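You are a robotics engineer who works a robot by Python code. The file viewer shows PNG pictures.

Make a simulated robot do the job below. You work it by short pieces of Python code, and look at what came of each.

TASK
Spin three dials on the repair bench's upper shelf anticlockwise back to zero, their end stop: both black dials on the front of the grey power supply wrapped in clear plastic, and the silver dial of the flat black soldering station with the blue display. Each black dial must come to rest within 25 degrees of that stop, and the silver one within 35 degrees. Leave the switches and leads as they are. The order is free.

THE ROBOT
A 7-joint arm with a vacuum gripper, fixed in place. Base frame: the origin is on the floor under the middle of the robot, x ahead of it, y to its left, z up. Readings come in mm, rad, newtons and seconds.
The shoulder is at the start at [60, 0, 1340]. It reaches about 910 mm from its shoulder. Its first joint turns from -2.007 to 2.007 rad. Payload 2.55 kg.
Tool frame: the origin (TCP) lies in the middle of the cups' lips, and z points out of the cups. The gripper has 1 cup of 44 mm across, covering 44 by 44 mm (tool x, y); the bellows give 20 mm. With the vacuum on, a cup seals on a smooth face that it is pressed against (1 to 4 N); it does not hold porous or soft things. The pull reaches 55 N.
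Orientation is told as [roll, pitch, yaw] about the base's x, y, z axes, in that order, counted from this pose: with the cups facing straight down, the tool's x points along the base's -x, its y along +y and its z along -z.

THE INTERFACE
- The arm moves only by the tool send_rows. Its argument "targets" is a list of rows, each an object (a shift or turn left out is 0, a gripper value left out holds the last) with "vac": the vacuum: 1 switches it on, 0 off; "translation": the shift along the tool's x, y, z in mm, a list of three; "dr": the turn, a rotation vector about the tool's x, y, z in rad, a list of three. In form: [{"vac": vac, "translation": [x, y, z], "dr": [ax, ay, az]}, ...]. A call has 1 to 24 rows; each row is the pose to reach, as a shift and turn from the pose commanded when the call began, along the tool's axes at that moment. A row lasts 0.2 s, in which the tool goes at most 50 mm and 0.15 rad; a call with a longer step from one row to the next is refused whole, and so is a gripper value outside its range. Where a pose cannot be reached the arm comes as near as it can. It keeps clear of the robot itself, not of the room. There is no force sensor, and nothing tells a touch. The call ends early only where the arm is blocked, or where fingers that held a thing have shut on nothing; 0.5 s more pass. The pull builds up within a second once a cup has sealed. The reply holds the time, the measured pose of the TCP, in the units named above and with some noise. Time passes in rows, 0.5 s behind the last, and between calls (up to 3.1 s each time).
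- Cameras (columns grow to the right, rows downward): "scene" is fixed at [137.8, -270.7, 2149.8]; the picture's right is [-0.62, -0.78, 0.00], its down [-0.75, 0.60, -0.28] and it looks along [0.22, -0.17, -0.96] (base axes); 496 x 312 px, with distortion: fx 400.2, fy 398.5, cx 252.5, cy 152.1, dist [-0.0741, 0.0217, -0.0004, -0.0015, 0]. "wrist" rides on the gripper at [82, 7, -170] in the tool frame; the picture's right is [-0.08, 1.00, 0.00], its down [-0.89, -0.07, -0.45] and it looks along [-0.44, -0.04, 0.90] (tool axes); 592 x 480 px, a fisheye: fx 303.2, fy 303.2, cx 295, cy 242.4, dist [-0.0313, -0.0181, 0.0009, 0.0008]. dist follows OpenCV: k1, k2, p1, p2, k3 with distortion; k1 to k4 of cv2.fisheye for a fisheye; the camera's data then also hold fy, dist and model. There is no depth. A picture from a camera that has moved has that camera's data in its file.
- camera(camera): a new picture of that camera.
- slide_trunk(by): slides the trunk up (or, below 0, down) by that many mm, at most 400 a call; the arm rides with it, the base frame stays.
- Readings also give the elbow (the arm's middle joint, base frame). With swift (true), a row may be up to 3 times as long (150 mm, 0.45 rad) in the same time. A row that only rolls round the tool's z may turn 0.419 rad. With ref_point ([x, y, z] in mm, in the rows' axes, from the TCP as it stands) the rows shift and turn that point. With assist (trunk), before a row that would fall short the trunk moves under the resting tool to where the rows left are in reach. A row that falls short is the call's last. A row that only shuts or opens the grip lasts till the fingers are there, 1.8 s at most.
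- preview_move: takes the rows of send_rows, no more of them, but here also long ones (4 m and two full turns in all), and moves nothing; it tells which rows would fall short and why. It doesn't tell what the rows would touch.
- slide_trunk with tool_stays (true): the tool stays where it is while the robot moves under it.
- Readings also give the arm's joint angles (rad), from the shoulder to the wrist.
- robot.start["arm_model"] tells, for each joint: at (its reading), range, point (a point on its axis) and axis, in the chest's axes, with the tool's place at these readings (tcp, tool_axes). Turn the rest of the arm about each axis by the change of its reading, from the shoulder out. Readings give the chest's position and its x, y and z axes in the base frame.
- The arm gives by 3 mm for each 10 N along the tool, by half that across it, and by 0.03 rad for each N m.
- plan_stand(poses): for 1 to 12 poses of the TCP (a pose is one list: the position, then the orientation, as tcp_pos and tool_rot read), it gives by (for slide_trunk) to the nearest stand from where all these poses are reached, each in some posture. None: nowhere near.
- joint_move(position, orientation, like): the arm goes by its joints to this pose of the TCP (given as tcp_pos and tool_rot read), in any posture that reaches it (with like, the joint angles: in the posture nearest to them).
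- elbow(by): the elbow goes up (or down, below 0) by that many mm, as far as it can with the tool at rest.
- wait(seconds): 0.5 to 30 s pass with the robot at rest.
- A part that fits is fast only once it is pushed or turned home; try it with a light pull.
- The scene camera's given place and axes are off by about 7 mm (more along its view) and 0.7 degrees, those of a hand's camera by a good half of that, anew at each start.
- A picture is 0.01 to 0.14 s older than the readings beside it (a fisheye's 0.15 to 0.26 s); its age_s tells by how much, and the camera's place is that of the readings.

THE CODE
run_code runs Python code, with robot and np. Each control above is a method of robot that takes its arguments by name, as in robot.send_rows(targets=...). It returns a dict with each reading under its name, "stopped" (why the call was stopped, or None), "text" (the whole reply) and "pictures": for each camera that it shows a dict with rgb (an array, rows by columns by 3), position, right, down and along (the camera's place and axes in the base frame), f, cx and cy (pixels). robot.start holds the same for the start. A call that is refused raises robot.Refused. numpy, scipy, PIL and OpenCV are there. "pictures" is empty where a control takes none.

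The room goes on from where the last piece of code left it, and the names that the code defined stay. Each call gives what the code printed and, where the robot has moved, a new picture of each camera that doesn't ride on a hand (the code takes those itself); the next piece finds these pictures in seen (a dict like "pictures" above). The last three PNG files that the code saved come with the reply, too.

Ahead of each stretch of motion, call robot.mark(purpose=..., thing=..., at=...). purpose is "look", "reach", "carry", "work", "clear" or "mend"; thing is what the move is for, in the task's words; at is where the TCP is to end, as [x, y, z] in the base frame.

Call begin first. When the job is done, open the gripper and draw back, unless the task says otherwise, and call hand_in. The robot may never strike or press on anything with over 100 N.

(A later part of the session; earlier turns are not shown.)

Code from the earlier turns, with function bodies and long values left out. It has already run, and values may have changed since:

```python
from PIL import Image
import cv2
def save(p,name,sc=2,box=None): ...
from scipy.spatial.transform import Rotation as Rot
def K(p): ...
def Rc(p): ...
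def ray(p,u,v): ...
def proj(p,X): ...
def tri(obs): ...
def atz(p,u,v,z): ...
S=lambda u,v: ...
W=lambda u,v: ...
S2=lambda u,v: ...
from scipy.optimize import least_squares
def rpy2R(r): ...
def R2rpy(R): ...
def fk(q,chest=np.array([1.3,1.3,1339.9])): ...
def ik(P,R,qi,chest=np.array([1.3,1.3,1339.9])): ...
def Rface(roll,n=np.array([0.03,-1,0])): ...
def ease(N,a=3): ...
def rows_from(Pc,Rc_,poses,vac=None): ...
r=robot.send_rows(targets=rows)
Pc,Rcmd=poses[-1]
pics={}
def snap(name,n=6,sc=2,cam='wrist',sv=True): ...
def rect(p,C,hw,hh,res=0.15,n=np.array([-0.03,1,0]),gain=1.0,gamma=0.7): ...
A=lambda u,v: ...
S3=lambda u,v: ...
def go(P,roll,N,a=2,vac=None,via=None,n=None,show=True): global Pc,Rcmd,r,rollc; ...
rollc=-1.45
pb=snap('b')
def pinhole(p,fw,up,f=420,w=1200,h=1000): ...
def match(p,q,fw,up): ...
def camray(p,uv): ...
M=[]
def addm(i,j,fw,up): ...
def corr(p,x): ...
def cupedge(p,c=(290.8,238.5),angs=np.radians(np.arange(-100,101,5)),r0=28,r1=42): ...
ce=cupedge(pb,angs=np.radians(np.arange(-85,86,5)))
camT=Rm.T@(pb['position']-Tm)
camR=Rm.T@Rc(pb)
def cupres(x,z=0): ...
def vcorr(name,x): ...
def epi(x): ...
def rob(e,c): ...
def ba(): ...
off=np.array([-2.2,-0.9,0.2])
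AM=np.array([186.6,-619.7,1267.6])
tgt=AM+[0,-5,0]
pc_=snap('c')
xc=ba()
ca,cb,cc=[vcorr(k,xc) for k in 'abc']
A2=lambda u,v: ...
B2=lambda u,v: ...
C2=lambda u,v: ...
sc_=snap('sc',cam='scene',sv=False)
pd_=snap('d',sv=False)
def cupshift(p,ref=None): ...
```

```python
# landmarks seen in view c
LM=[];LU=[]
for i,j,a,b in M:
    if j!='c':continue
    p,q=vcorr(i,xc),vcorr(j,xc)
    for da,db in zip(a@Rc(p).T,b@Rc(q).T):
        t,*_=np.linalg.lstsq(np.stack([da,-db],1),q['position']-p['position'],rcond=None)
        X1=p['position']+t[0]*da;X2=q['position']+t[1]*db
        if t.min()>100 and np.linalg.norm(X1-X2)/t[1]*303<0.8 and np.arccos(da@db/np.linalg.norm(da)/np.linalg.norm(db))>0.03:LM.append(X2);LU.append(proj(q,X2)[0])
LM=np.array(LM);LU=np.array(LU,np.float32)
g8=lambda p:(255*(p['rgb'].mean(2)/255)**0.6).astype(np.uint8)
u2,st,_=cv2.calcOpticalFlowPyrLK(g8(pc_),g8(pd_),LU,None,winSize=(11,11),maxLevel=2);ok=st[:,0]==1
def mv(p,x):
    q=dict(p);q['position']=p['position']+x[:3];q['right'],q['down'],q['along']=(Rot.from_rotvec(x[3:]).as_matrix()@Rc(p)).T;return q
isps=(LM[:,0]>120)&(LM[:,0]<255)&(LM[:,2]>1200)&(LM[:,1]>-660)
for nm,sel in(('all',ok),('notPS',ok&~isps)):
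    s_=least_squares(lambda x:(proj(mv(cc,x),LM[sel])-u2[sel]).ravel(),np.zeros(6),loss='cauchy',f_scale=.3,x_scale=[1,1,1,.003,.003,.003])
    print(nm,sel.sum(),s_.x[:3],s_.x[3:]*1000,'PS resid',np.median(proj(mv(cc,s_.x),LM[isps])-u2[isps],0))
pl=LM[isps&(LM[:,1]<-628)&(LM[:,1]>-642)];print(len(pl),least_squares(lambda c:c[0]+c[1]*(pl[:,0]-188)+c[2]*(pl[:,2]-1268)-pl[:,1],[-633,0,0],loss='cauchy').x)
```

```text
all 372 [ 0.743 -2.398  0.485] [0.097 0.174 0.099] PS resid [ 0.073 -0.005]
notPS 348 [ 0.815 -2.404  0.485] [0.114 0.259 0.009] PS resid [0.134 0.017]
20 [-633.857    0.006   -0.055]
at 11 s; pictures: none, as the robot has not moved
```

```python
robot.mark(purpose='work',thing='black AMPS dial of the power supply',at=[187.5,-627.5,1268.0])
go(Pc,-0.35-3.3,13,a=2)
pe=snap('e')
Image.fromarray(rect(corr(pe,xc),[250,-620,1250],150,100,0.2,gain=1.5)).save('r.png')
```

```text
time_s: 14.0
tcp_pos: [187.9, -627.9, 1268.4]
tool_rot: [-1.573, -1.064, 0.031]
joint angles: [1.244, 0.36, 0.663, 1.677, 0.326, -1.15, -0.646]
elbow: [125.0, -196.7, 1538.4]
joints allow a turn about the tool's z of: [3.665, -2.269]
trunk travel left (down, up): [-892.0, 98.0]
chest position: [0.2, -1.5, 1340.4]
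chest axes: [[1.0, 0.0, 0.0002], [0.0, 1.0, 0.0005], [-0.0002, -0.0005, 1.0]]
cmd [ 189.7 -628.3 1268.2] err [-1.8  0.4  0.2] [ 0.001 -0.     0.002] None
at 14 s; pictures: scene, w.png, r.png
```

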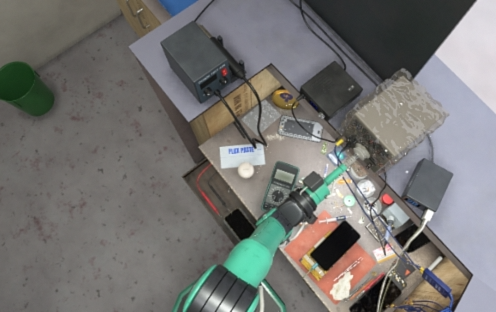

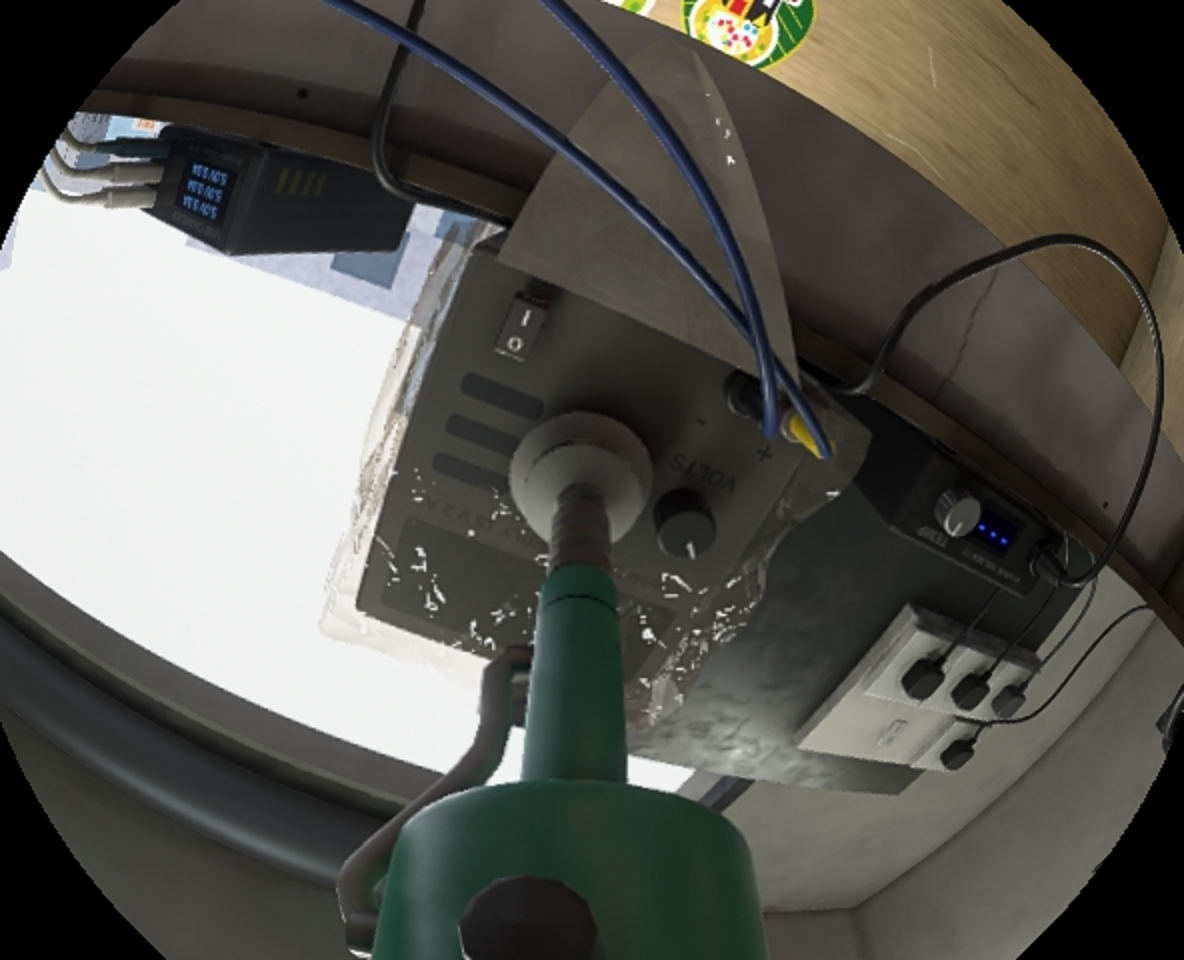

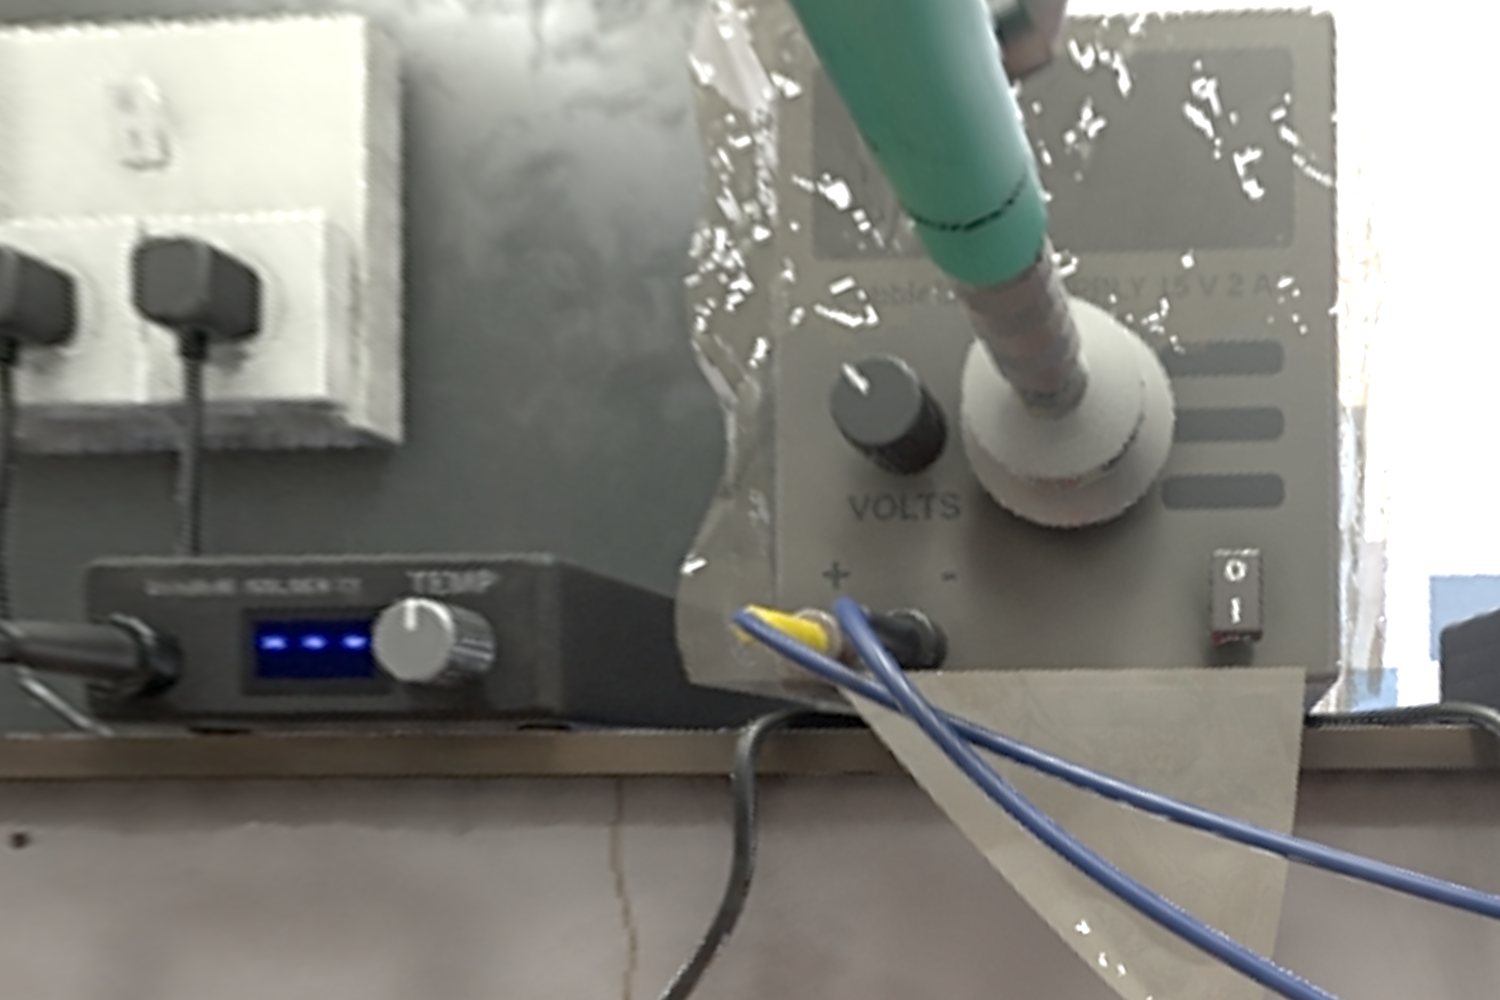

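```python
def path(pl,vac=None):
    global Pc,Rcmd,rollc,r
    ps_=[(np.array(P,float),Rface(ro)) for P,ro in pl]
    r=robot.send_rows(targets=rows_from(Pc,Rcmd,ps_,vac));Pc,Rcmd=ps_[-1];rollc=pl[-1][1]
    print(r['text']);print('cmd',Pc,'err',np.array(r['tcp_pos'])-Pc,Rot.from_matrix(Rcmd.T@rpy2R(r['tool_rot'])).as_rotvec(),r['stopped'])
PA=Pc.copy()
d=[(0,5,0),(0,13,0),(1,21,.05),(5,27,.19),(12,31,.33),(20,32,.47),(27,31,.61),(32,28,.75),(34.6,25,.89),(35,23,.98)]
robot.mark(purpose='reach',thing='black VOLTS dial of the power supply',at=[222.6,-606,1268.2])
path([(PA+[a,b,0],rollc+c) for a,b,c in d])
pf=snap('f')
Image.fromarray(rect(corr(pf,xc),[205,-618,1260],70,50,0.1,gain=1.5)).save('r.png')
```

```text
time_s: 16.4
tcp_pos: [222.4, -606.4, 1267.6]
tool_rot: [1.571, -1.095, -3.108]
joint angles: [1.136, 0.307, 0.73, 1.669, 0.438, -1.171, 0.293]
elbow: [144.9, -184.3, 1539.9]
joints allow a turn about the tool's z of: [2.793, -3.316]
trunk travel left (down, up): [-892.0, 98.0]
chest position: [0.3, -1.6, 1340.4]
chest axes: [[1.0, 0.0, 0.0001], [0.0, 1.0, 0.0005], [-0.0001, -0.0005, 1.0]]
cmd [ 224.7 -605.3 1268.2] err [-2.3 -1.1 -0.6] [-0.003  0.002  0.004] None
at 16 s; pictures: scene, w.png, r.png
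```

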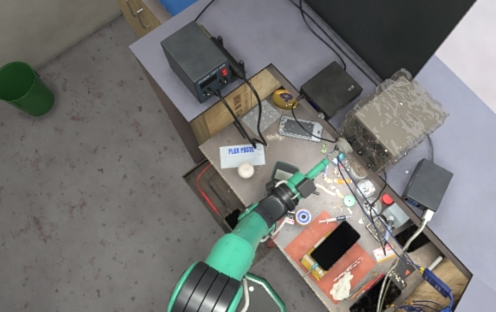

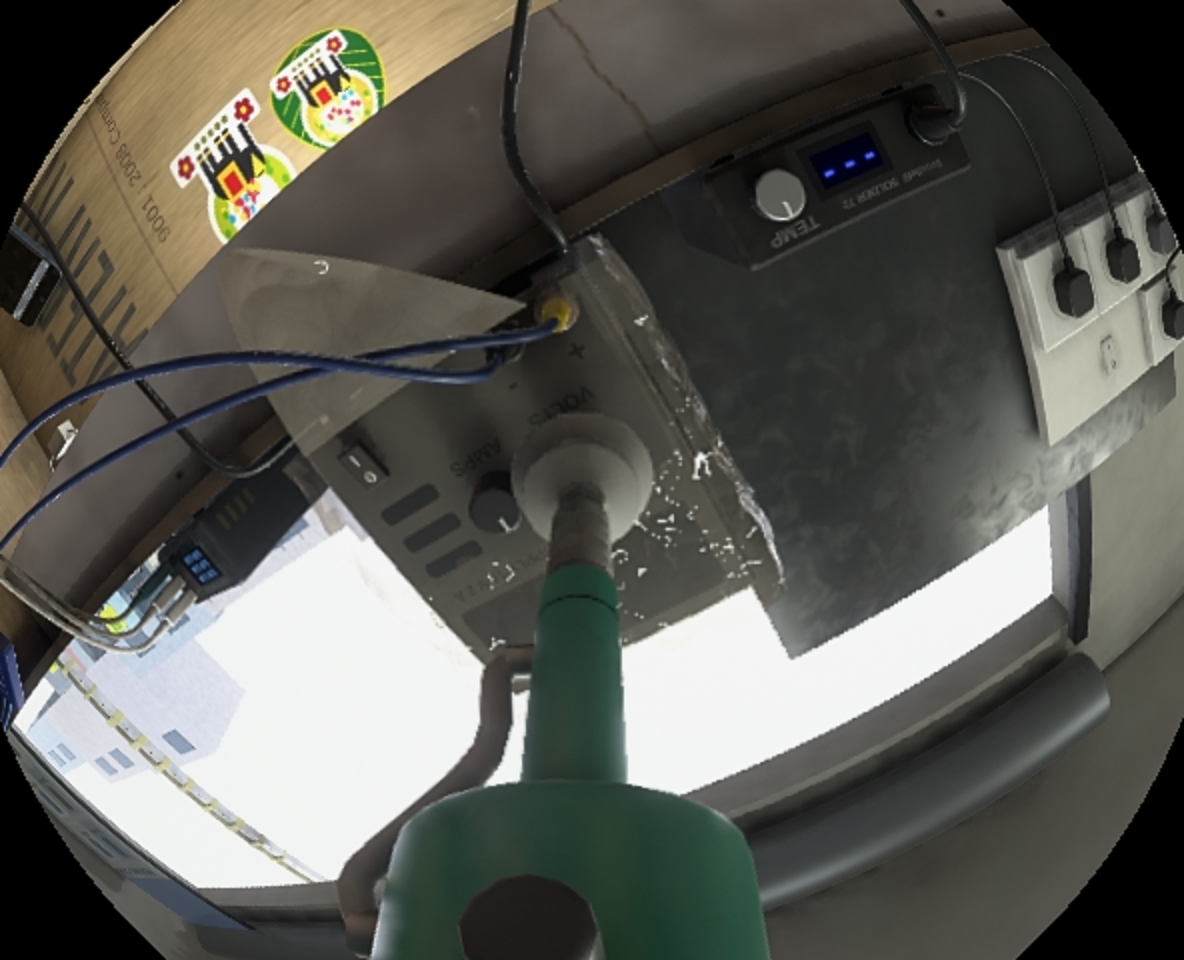

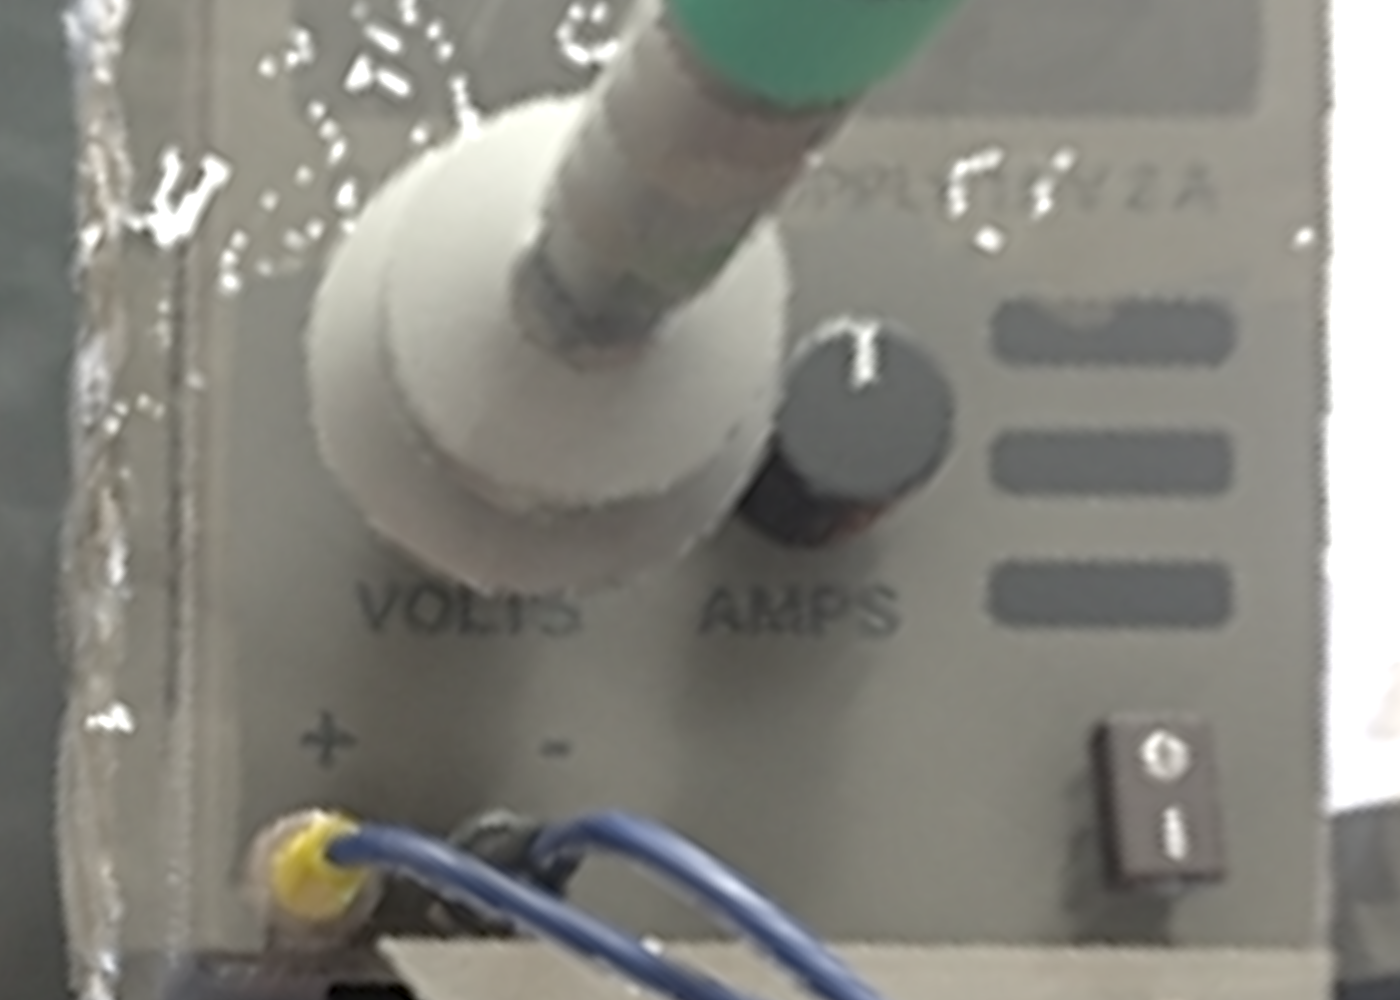

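```python
for i,j in(('e','f'),('a','f'),('c','e'),('c','f'),('a','e')):addm(i,j,[0,-1,0],[0,0,1])
VN=['0','a','b','c','e','f'];xc=ba()
V={k:vcorr(k,xc) for k in 'abcef'}
def grid(im,step=50):
    im=im.copy();h,w=im.shape[:2]
    cv2.circle(im,(w//2,h//2),90,(255,0,0),1);cv2.drawMarker(im,(w//2,h//2),(255,0,0),cv2.MARKER_CROSS,12,1);return im
VO=np.array([223.1,-617.7,1268.3]);AM=np.array([187.9,-617.7,1268.3]);SI=np.array([320,-615,1223.])
Image.fromarray(np.vstack([np.hstack([grid(rect(V[k],C,15,15,0.1,gain=g,n=np.array([0,1.,0]))) for k in 'abcef']) for C,g in((VO,2.5),(AM,2.5),(SI,1.3))])).save('r.png')
```

```text
e f 137
a f 142
c e 65
c f 46
a e 56
[[ 2.939  0.893  0.392 -1.481  0.022 -1.438]
 [-0.139 -0.044  0.275 -4.264  0.67  -0.843]
 [ 0.662  0.031  1.193 -1.192 -5.192  3.659]
 [ 0.935  0.463 -0.858 -0.376  4.699  0.26 ]
 [-0.796  0.158  0.076  1.918 -2.674 -0.074]
 [ 0.263 -0.421  0.222  2.425 -8.032  3.7  ]
 [-0.925 -0.186 -0.907 -1.174 11.084 -3.869]] [np.float64(0.22), np.float64(0.17), np.float64(0.87), np.float64(0.23), np.float64(0.25), np.float64(0.34), np.float64(0.21), np.float64(0.12), np.float64(0.23), np.float64(0.22), np.float64(38.14), np.float64(50.01), np.float64(6.12)] 0.5319112020601651
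at 16 s; pictures: r.png
```

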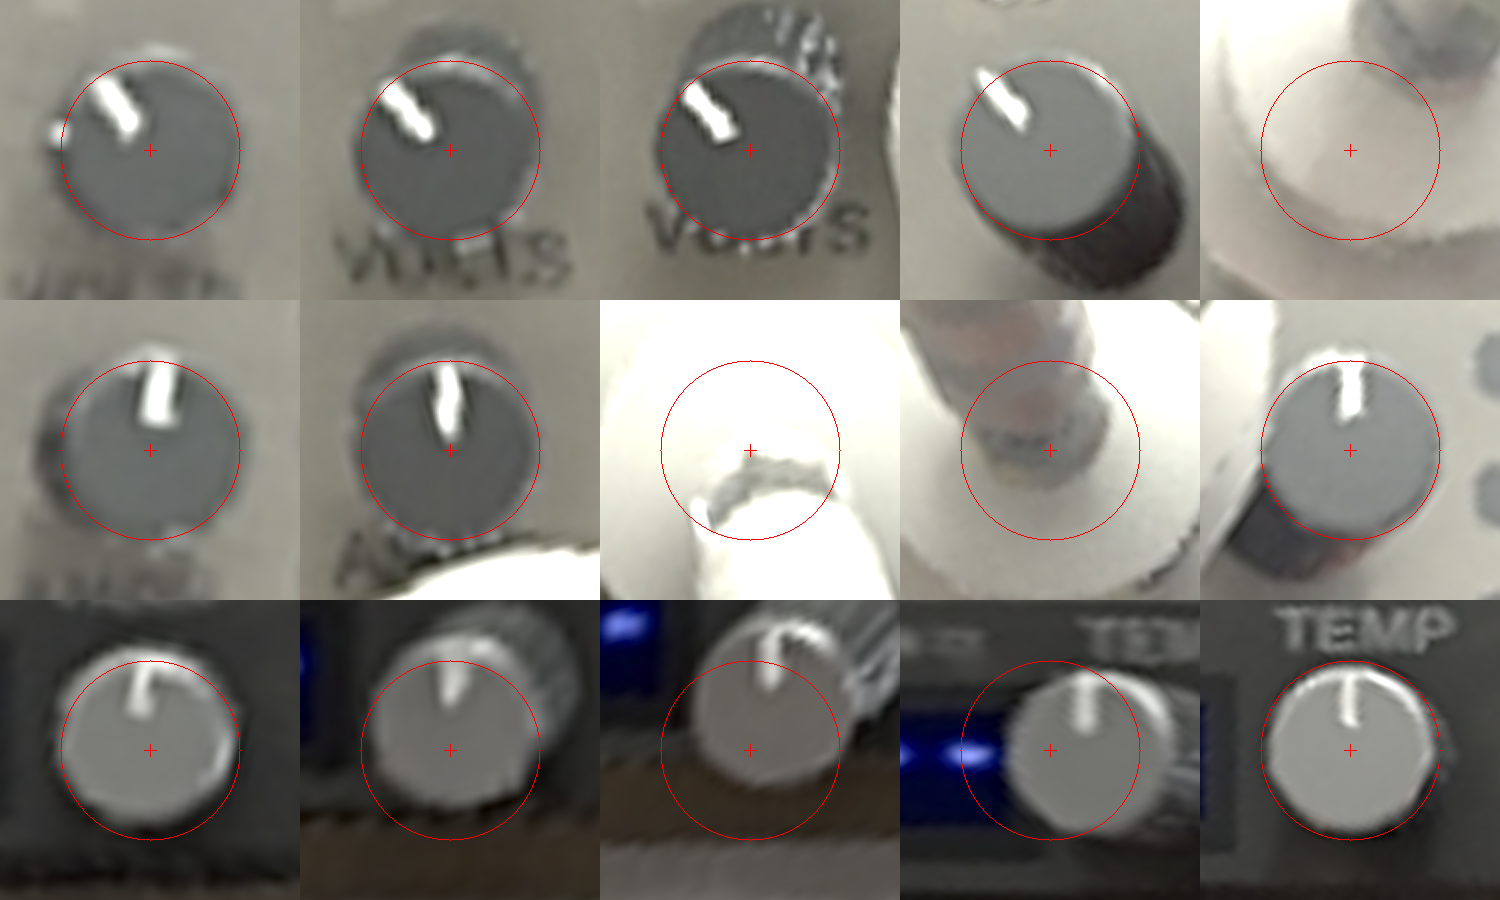

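```python
E=epi(xc);M=[(i,j,a[np.abs(e)<1.5],b[np.abs(e)<1.5]) for (i,j,a,b),e in zip(M,E)];print([(m[0],m[1],len(m[2])) for m in M])
def obs(k,C,u,v):return (k,)+tuple(proj(V[k],C+[-(u-150)*.1,0,-(v-150)*.1])[0])
OV=[obs(k,VO,*u) for k,u in zip('abce',((152,145),(147,150),(143,151),(143,141)))]
OA=[obs(k,AM,*u) for k,u in zip('abf',((160,147),(147,155),(151,145)))]
OS=[obs(k,SI,*u) for k,u in zip('abcef',((145,137),(155,124),(172,105),(187,154),(150,151)))]
xc=ba();V={k:vcorr(k,xc) for k in 'abcef'}
res=[tri([(V[k],u,v) for k,u,v in O]) for O in(OV,OA,OS)];print(res)
VO,AM,SI=[x[0] for x in res]
def tcp_of(p):
    Rt=Rc(p)@(camR@Rot.from_rotvec(xc[3:6]).as_matrix()).T
    return p['position']-Rt@(camT+camR@xc[:3])
for k in V:print(k,tcp_of(V[k]))
Image.fromarray(np.vstack([np.hstack([rect(V[k],[205,-624,1285],55,35,0.16,gain=2.2,gamma=1,n=np.array([0,1.,0])) for k in ks]) for ks in('ab','cf')])).save('r.png')
```

```text
[('a', 'b', 126), ('a', 'b', 103), ('0', 'a', 62), ('0', 'b', 45), ('b', 'c', 328), ('a', 'c', 94), ('b', 'c', 198), ('a', 'c', 62), ('e', 'f', 106), ('a', 'f', 104), ('c', 'e', 23), ('c', 'f', 10), ('a', 'e', 22)]
[[ 2.894  0.841  0.317 -1.796  0.262 -1.29 ]
 [-0.134 -0.019  0.216 -4.451  0.403 -0.948]
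 [ 0.906 -0.114  1.286 -0.711 -5.031  3.629]
 [ 0.986  0.452 -0.81  -0.644  4.701  0.265]
 [-0.84   0.221  0.101  1.584 -2.721  0.068]
 [ 0.244 -0.419  0.066  2.273 -8.274  3.459]
 [-1.162 -0.12  -0.86  -0.591 11.211 -2.583]] [np.float64(0.14), np.float64(0.12), np.float64(0.15), np.float64(0.1), np.float64(0.17), np.float64(0.13), np.float64(0.13), np.float64(0.09), np.float64(0.16), np.float64(0.15), np.float64(0.14), np.float64(0.05), np.float64(0.2)] 0.5402608785111305
[(array([ 223.4, -616.8, 1268.7]), [0.2, 0.1, 0.3, 0.1]), (array([ 188. , -616.4, 1268.4]), [0.6, 0.3, 0.3]), (array([ 321.7, -620.1, 1223.5]), [0.2, 0.3, 0.2, 0.0, 0.0])]
a [ 198.034 -470.57  1250.203]
b [ 184.435 -530.732 1266.241]
c [ 187.228 -624.481 1267.505]
e [ 188.254 -628.469 1268.492]
f [ 222.817 -605.543 1268.576]
at 16 s; pictures: r.png
```

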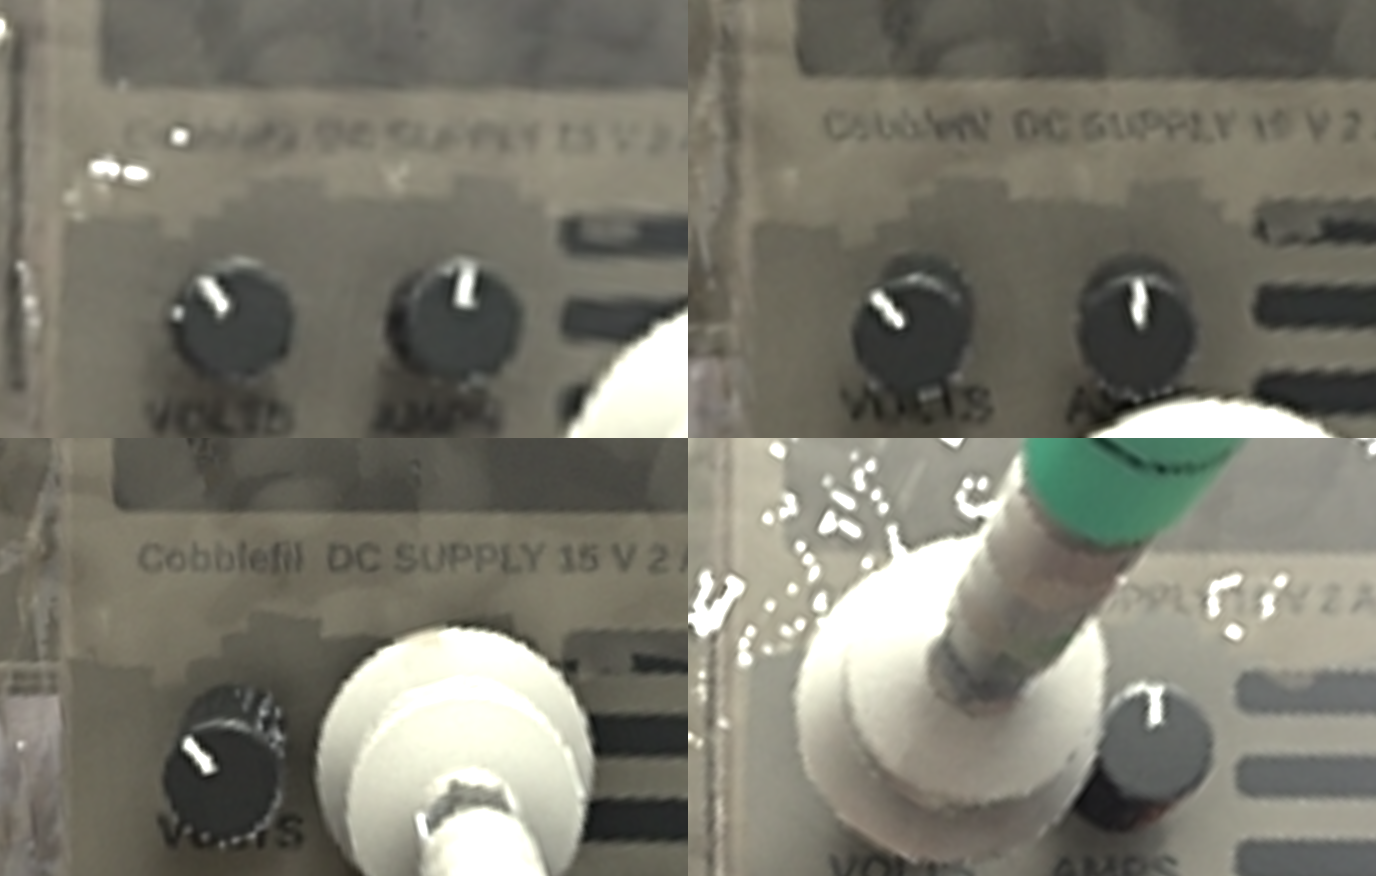

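```python
off=np.array([-1.65,-0.5,0.25])
robot.mark(purpose='reach',thing='both black dials of the power supply',at=[205.7,-630,1293.0])
pl=[(221,-605.8,1272),(216,-606,1282),(210,-608,1293),(206.5,-614,1299),(205.7,-622,1299.5),(205.7,-628,1298),(205.7,-630,1295.5),(205.7,-630,1293.6),(205.7,-630,1293.0)]
path([(np.array(p)-off,rollc) for p in pl])
pg=snap('g',sv=False)
Image.fromarray(rect(corr(pg,xc),[205,-616.6,1275],70,50,0.1,gain=1.5,n=np.array([0,1.,0]))).save('r.png')
save(pg,'w2.png',8,(210,160,350,300));print(cupshift(pg,pf))
```

```text
time_s: 19.1
tcp_pos: [206.0, -631.1, 1292.9]
tool_rot: [1.573, -1.099, -3.11]
joint angles: [1.204, 0.288, 0.688, 1.646, 0.379, -1.084, 0.286]
elbow: [130.4, -183.9, 1548.3]
joints allow a turn about the tool's z of: [2.618, -3.316]
trunk travel left (down, up): [-892.0, 98.0]
chest position: [0.2, -1.1, 1340.4]
chest axes: [[1.0, 0.0, 0.0002], [0.0, 1.0, 0.0002], [-0.0002, -0.0002, 1.0]]
cmd [ 207.35 -629.5  1292.75] err [-1.35 -1.6   0.15] [-0.004  0.001  0.   ] None
(array([1.704, 3.104]), 0.8761731040231573)
at 19 s; pictures: scene, r.png, w2.png
```

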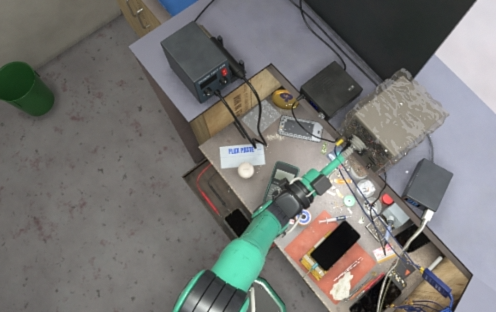

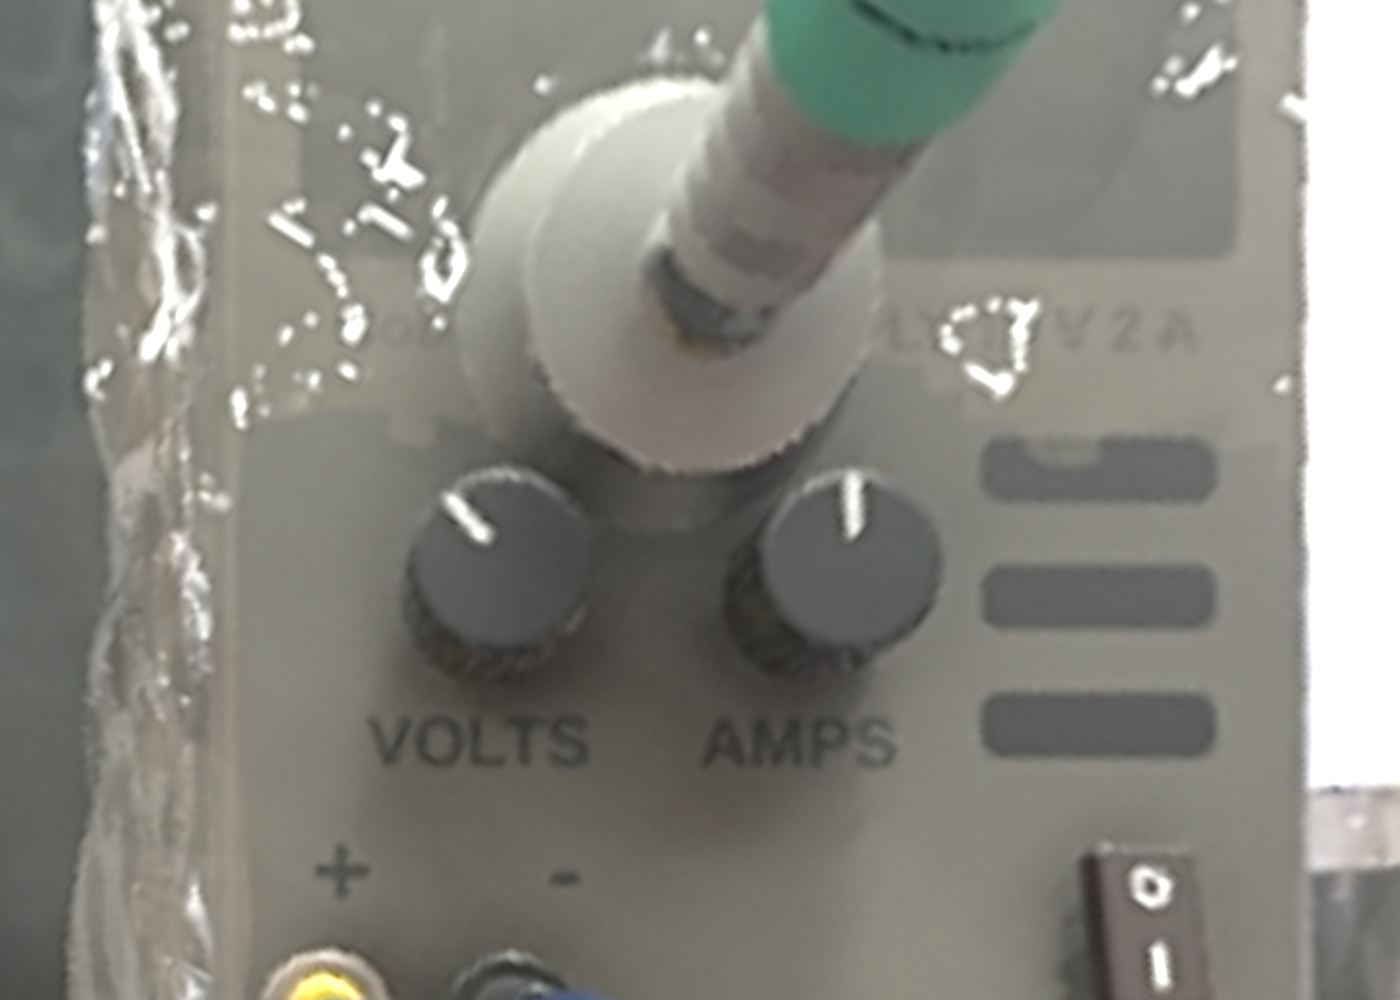

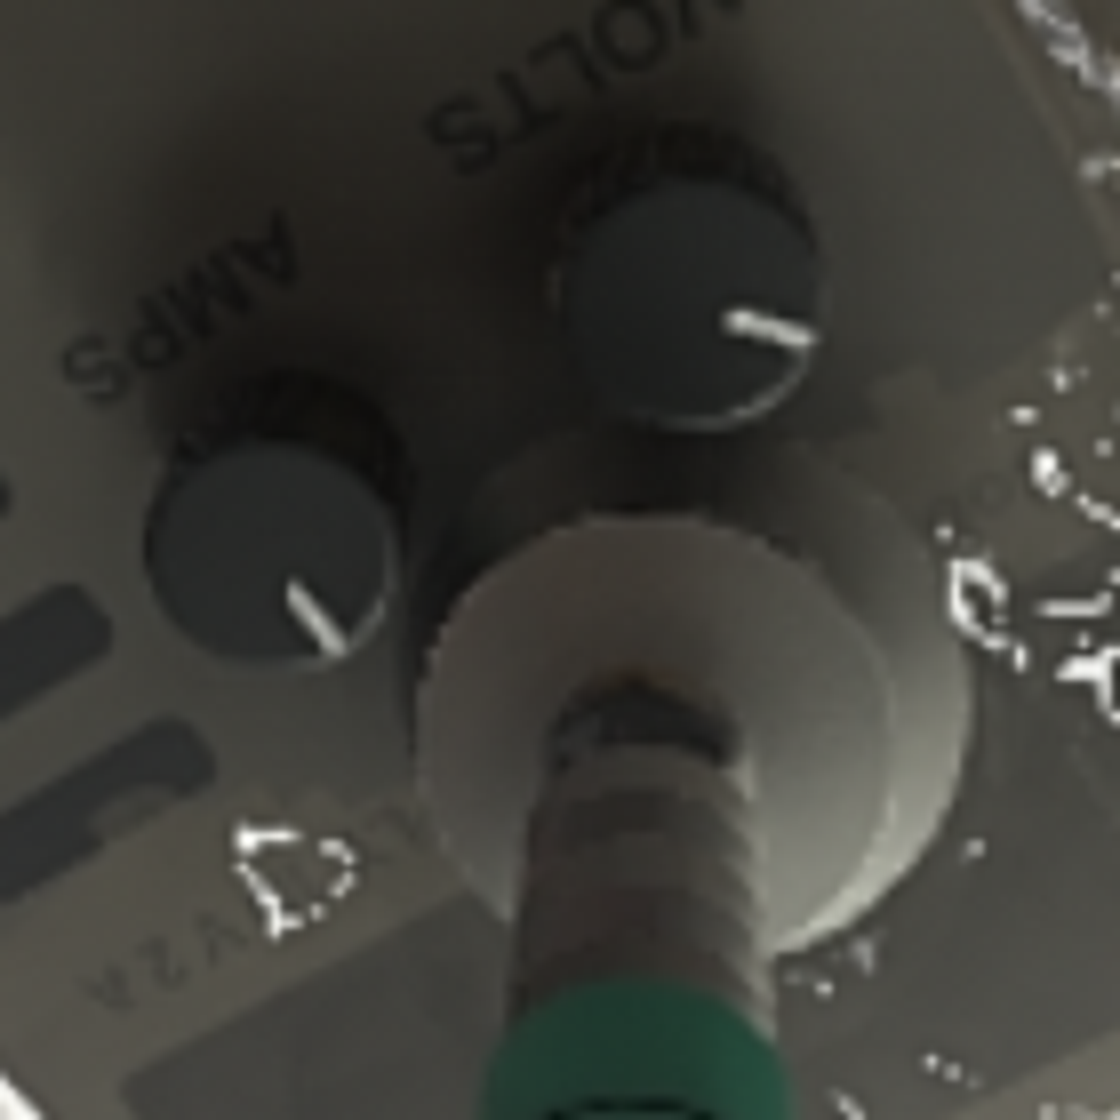

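```python
sg=snap('sg',cam='scene',sv=False);save(sg,'s2.png',10,(310,110,400,200))
robot.mark(purpose='work',thing='both black dials of the power supply',at=[205.7,-630,1293.0])
go(Pc,rollc+0.5,4,a=2)
def look(name,C=(205,-616.6,1275),gain=1.5):
    p=snap(name,sv=False)
    Image.fromarray(rect(corr(p,xc),C,60,45,0.1,gain=gain,n=np.array([0,1.,0]))).save('r.png')
    q=dict(p);q['rgb']=255*np.clip(p['rgb']*gain/255,0,1)**0.7
    save(q,'w2.png',8,(210,160,350,300));return p
ph=look('h')
```

```text
time_s: 20.4
tcp_pos: [204.8, -631.1, 1293.0]
tool_rot: [1.568, -0.602, -3.114]
joint angles: [1.203, 0.272, 0.714, 1.625, 0.391, -1.072, 0.777]
elbow: [130.9, -180.9, 1547.1]
joints allow a turn about the tool's z of: [2.269, -3.665]
trunk travel left (down, up): [-892.0, 98.0]
chest position: [0.4, -1.2, 1340.4]
chest axes: [[1.0, 0.0001, 0.0001], [-0.0001, 1.0, 0.0002], [-0.0001, -0.0002, 1.0]]
cmd [ 207.35 -629.5  1292.75] err [-2.55 -1.6   0.25] [ 0.004 -0.002 -0.003] None
at 20 s; pictures: scene, s2.png, r.png, w2.png
```

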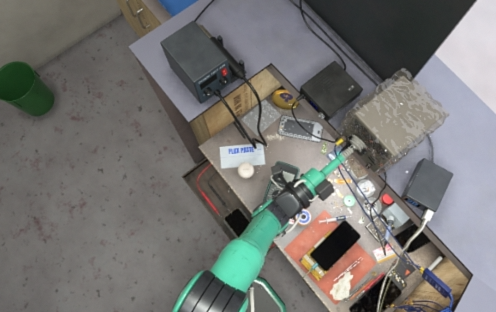

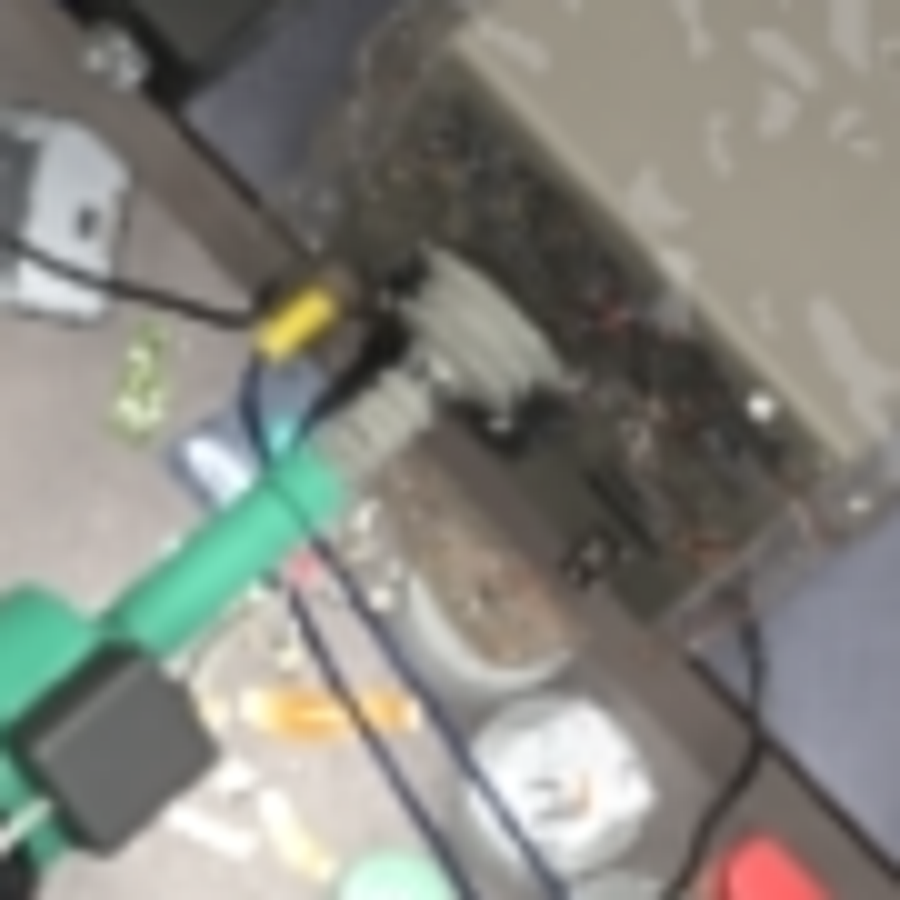

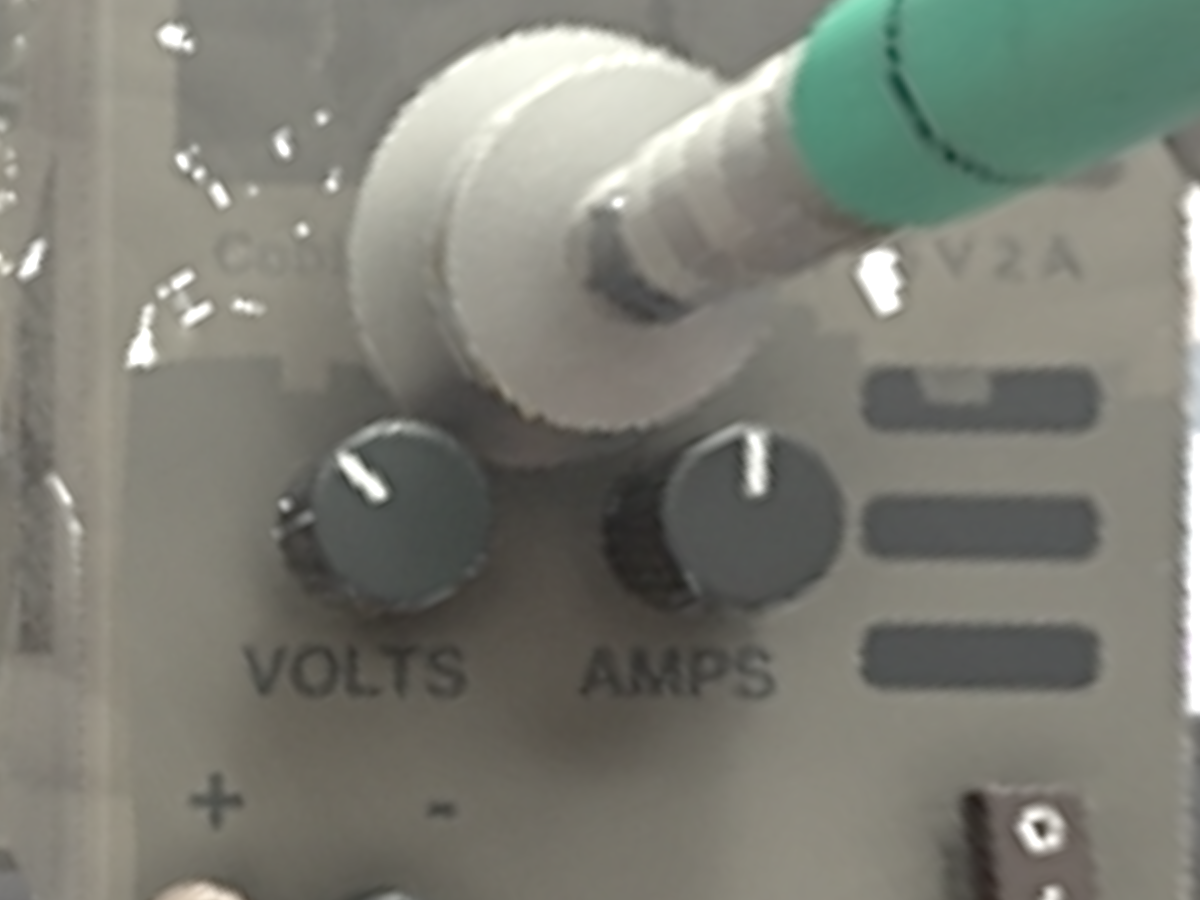

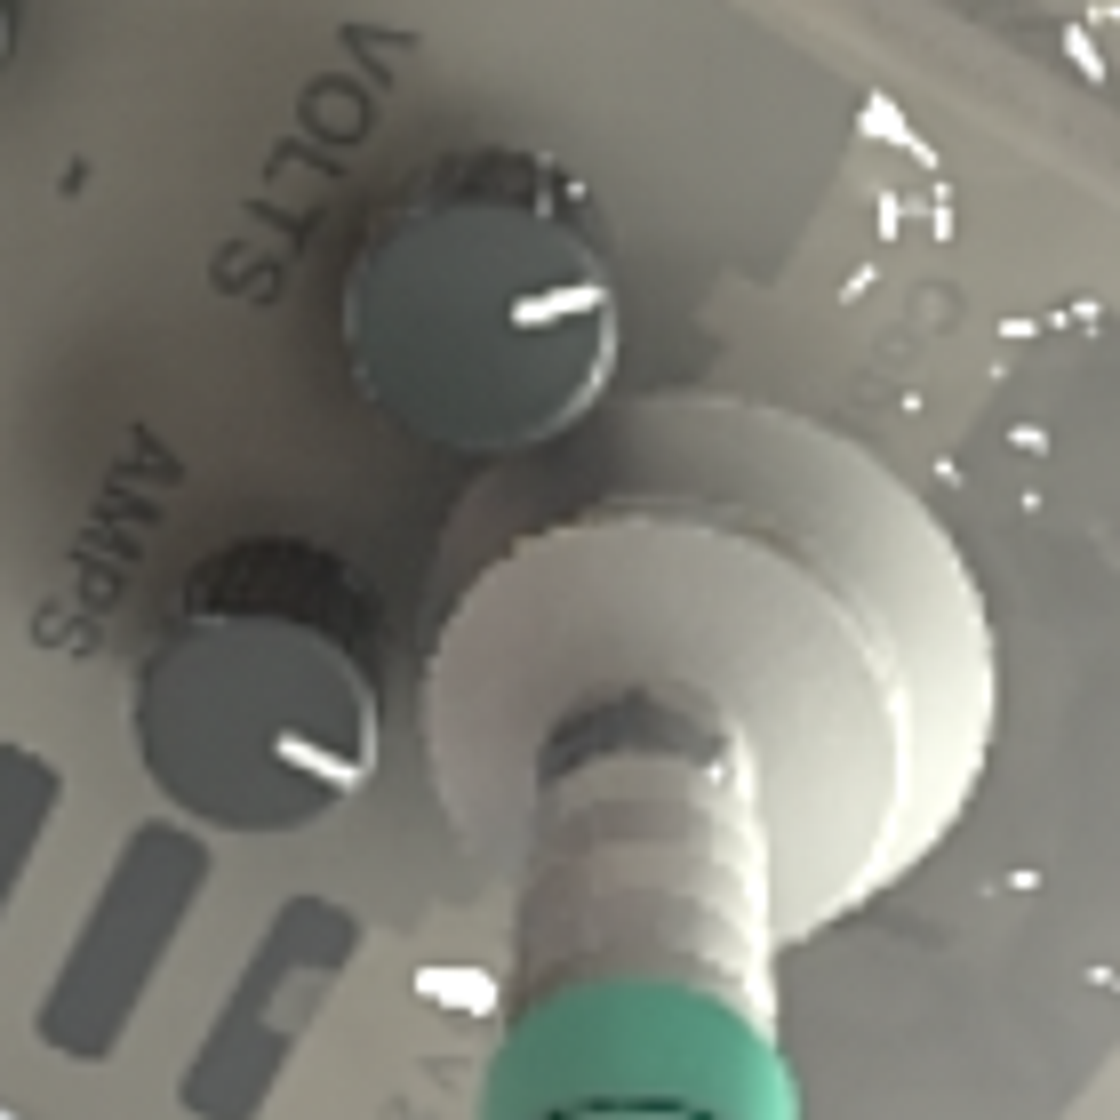

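```python
oT=camT+camR@xc[:3];RT=camR@Rot.from_rotvec(xc[3:6]).as_matrix()
def tr(pts):return np.array([RT@camray(pb,(210+(u+.5)/8-.5,160+(v+.5)/8-.5)) for u,v in pts])
def circ(d,c,n,rad):
    X=oT+d*(((c-oT)@n)/(d@n))[:,None];return np.linalg.norm(X-c,axis=1)-rad
ring0=tr([(408,700),(420,640),(460,570),(540,518),(650,497),(740,512),(820,565),(868,635),(880,710),(865,790),(815,855),(440,810),(490,862)])
s0=least_squares(lambda x:circ(ring0,np.array([0,0,x[0]]),np.array([0,0,1.]),x[1]),[-12,17]);print(s0.x,np.abs(s0.fun).max())
rz,rr=s0.x
data={'h':([(440,520),(500,450),(620,398),(700,393),(790,415),(880,468),(950,545),(990,640),(990,730),(950,830),(870,905),(800,940)],[(425,700),(440,640),(500,560),(580,525),(660,520),(750,540),(830,600),(885,690),(893,770),(860,860),(440,810)]),
'g':([(480,490),(600,428),(780,440),(860,490),(930,570),(968,680),(955,790),(900,880),(800,950),(410,640)],[(415,720),(440,630),(500,555),(580,520),(660,512),(750,530),(830,590),(885,690),(885,780),(440,830),(500,905)])}
for k,(lp,rg) in data.items():
    lp,rg=tr(lp),tr(rg)
    def mod(x):
        Rr=Rot.from_rotvec([x[1],x[2],0]).as_matrix();pv=np.array([0,0,-x[3]-x[0]]);n=Rr[:,2]
        return pv+n*x[3],n
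    def f(x):
        c,n=mod(x);return np.r_[circ(lp,c,n,22),circ(rg,c+n*rz,n,rr)]
    s1=least_squares(f,[3,0,0,17]);c,n=mod(s1.x)
    p=corr(pics[k],xc);Rt=Rc(p)@RT.T;T=tcp_of(p);cw=T+Rt@c;nw=Rt@n;up=np.array([0,0,1.])-nw*nw[2];up/=np.linalg.norm(up)
    print(k,s1.x,np.abs(s1.fun).max(),'tcp',T,'lip centre',cw,nw,'top',cw+22*up,'bottom',cw-22*up)
```

```text
[-13.761  17.221] 0.26670791817047856
h [ 4.649 -0.236 -0.103 16.06 ] 1.164843770502337 tcp [ 205.45  -629.566 1292.87 ] lip centre [ 206.08  -624.376 1296.884] [ 0.073 -0.966  0.249] top [ 205.668 -618.923 1318.193] bottom [ 206.493 -629.83  1275.574]
g [ 3.261 -0.127 -0.254 16.733] 0.416860374467106 tcp [ 206.251 -630.028 1293.693] lip centre [ 206.07  -626.098 1298.37 ] [ 0.029 -0.959  0.281] top [ 205.884 -619.917 1319.483] bottom [ 206.256 -632.279 1277.257]
at 20 s; pictures: none, as the robot has not moved
```

```python
robot.mark(purpose='work',thing='both black dials of the power supply',at=[205.7,-623,1288.0])
r0_=rollc
path([(np.array(p)-off,r0_+c) for p,c in (((205.7,-627,1291.5),0.0),((205.7,-624,1289.5),0.05),((205.7,-623,1288),0.15),((205.7,-623,1288),0.28),((205.7,-623,1288),0.35))])
pi_=look('i')
```

```text
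time_s: 21.8
tcp_pos: [204.7, -624.6, 1290.1]
tool_rot: [1.572, -0.245, -3.116]
joint angles: [1.196, 0.257, 0.747, 1.625, 0.393, -1.093, 1.134]
elbow: [132.2, -180.1, 1547.4]
joints allow a turn about the tool's z of: [1.92, -4.014]
trunk travel left (down, up): [-892.0, 98.0]
chest position: [0.1, -1.1, 1340.4]
chest axes: [[1.0, -0.0001, 0.0003], [0.0001, 1.0, 0.0002], [-0.0003, -0.0002, 1.0]]
cmd [ 207.35 -622.5  1287.75] err [-2.65 -2.1   2.35] [-0.    -0.004  0.004] None
at 22 s; pictures: scene, r.png, w2.png
```

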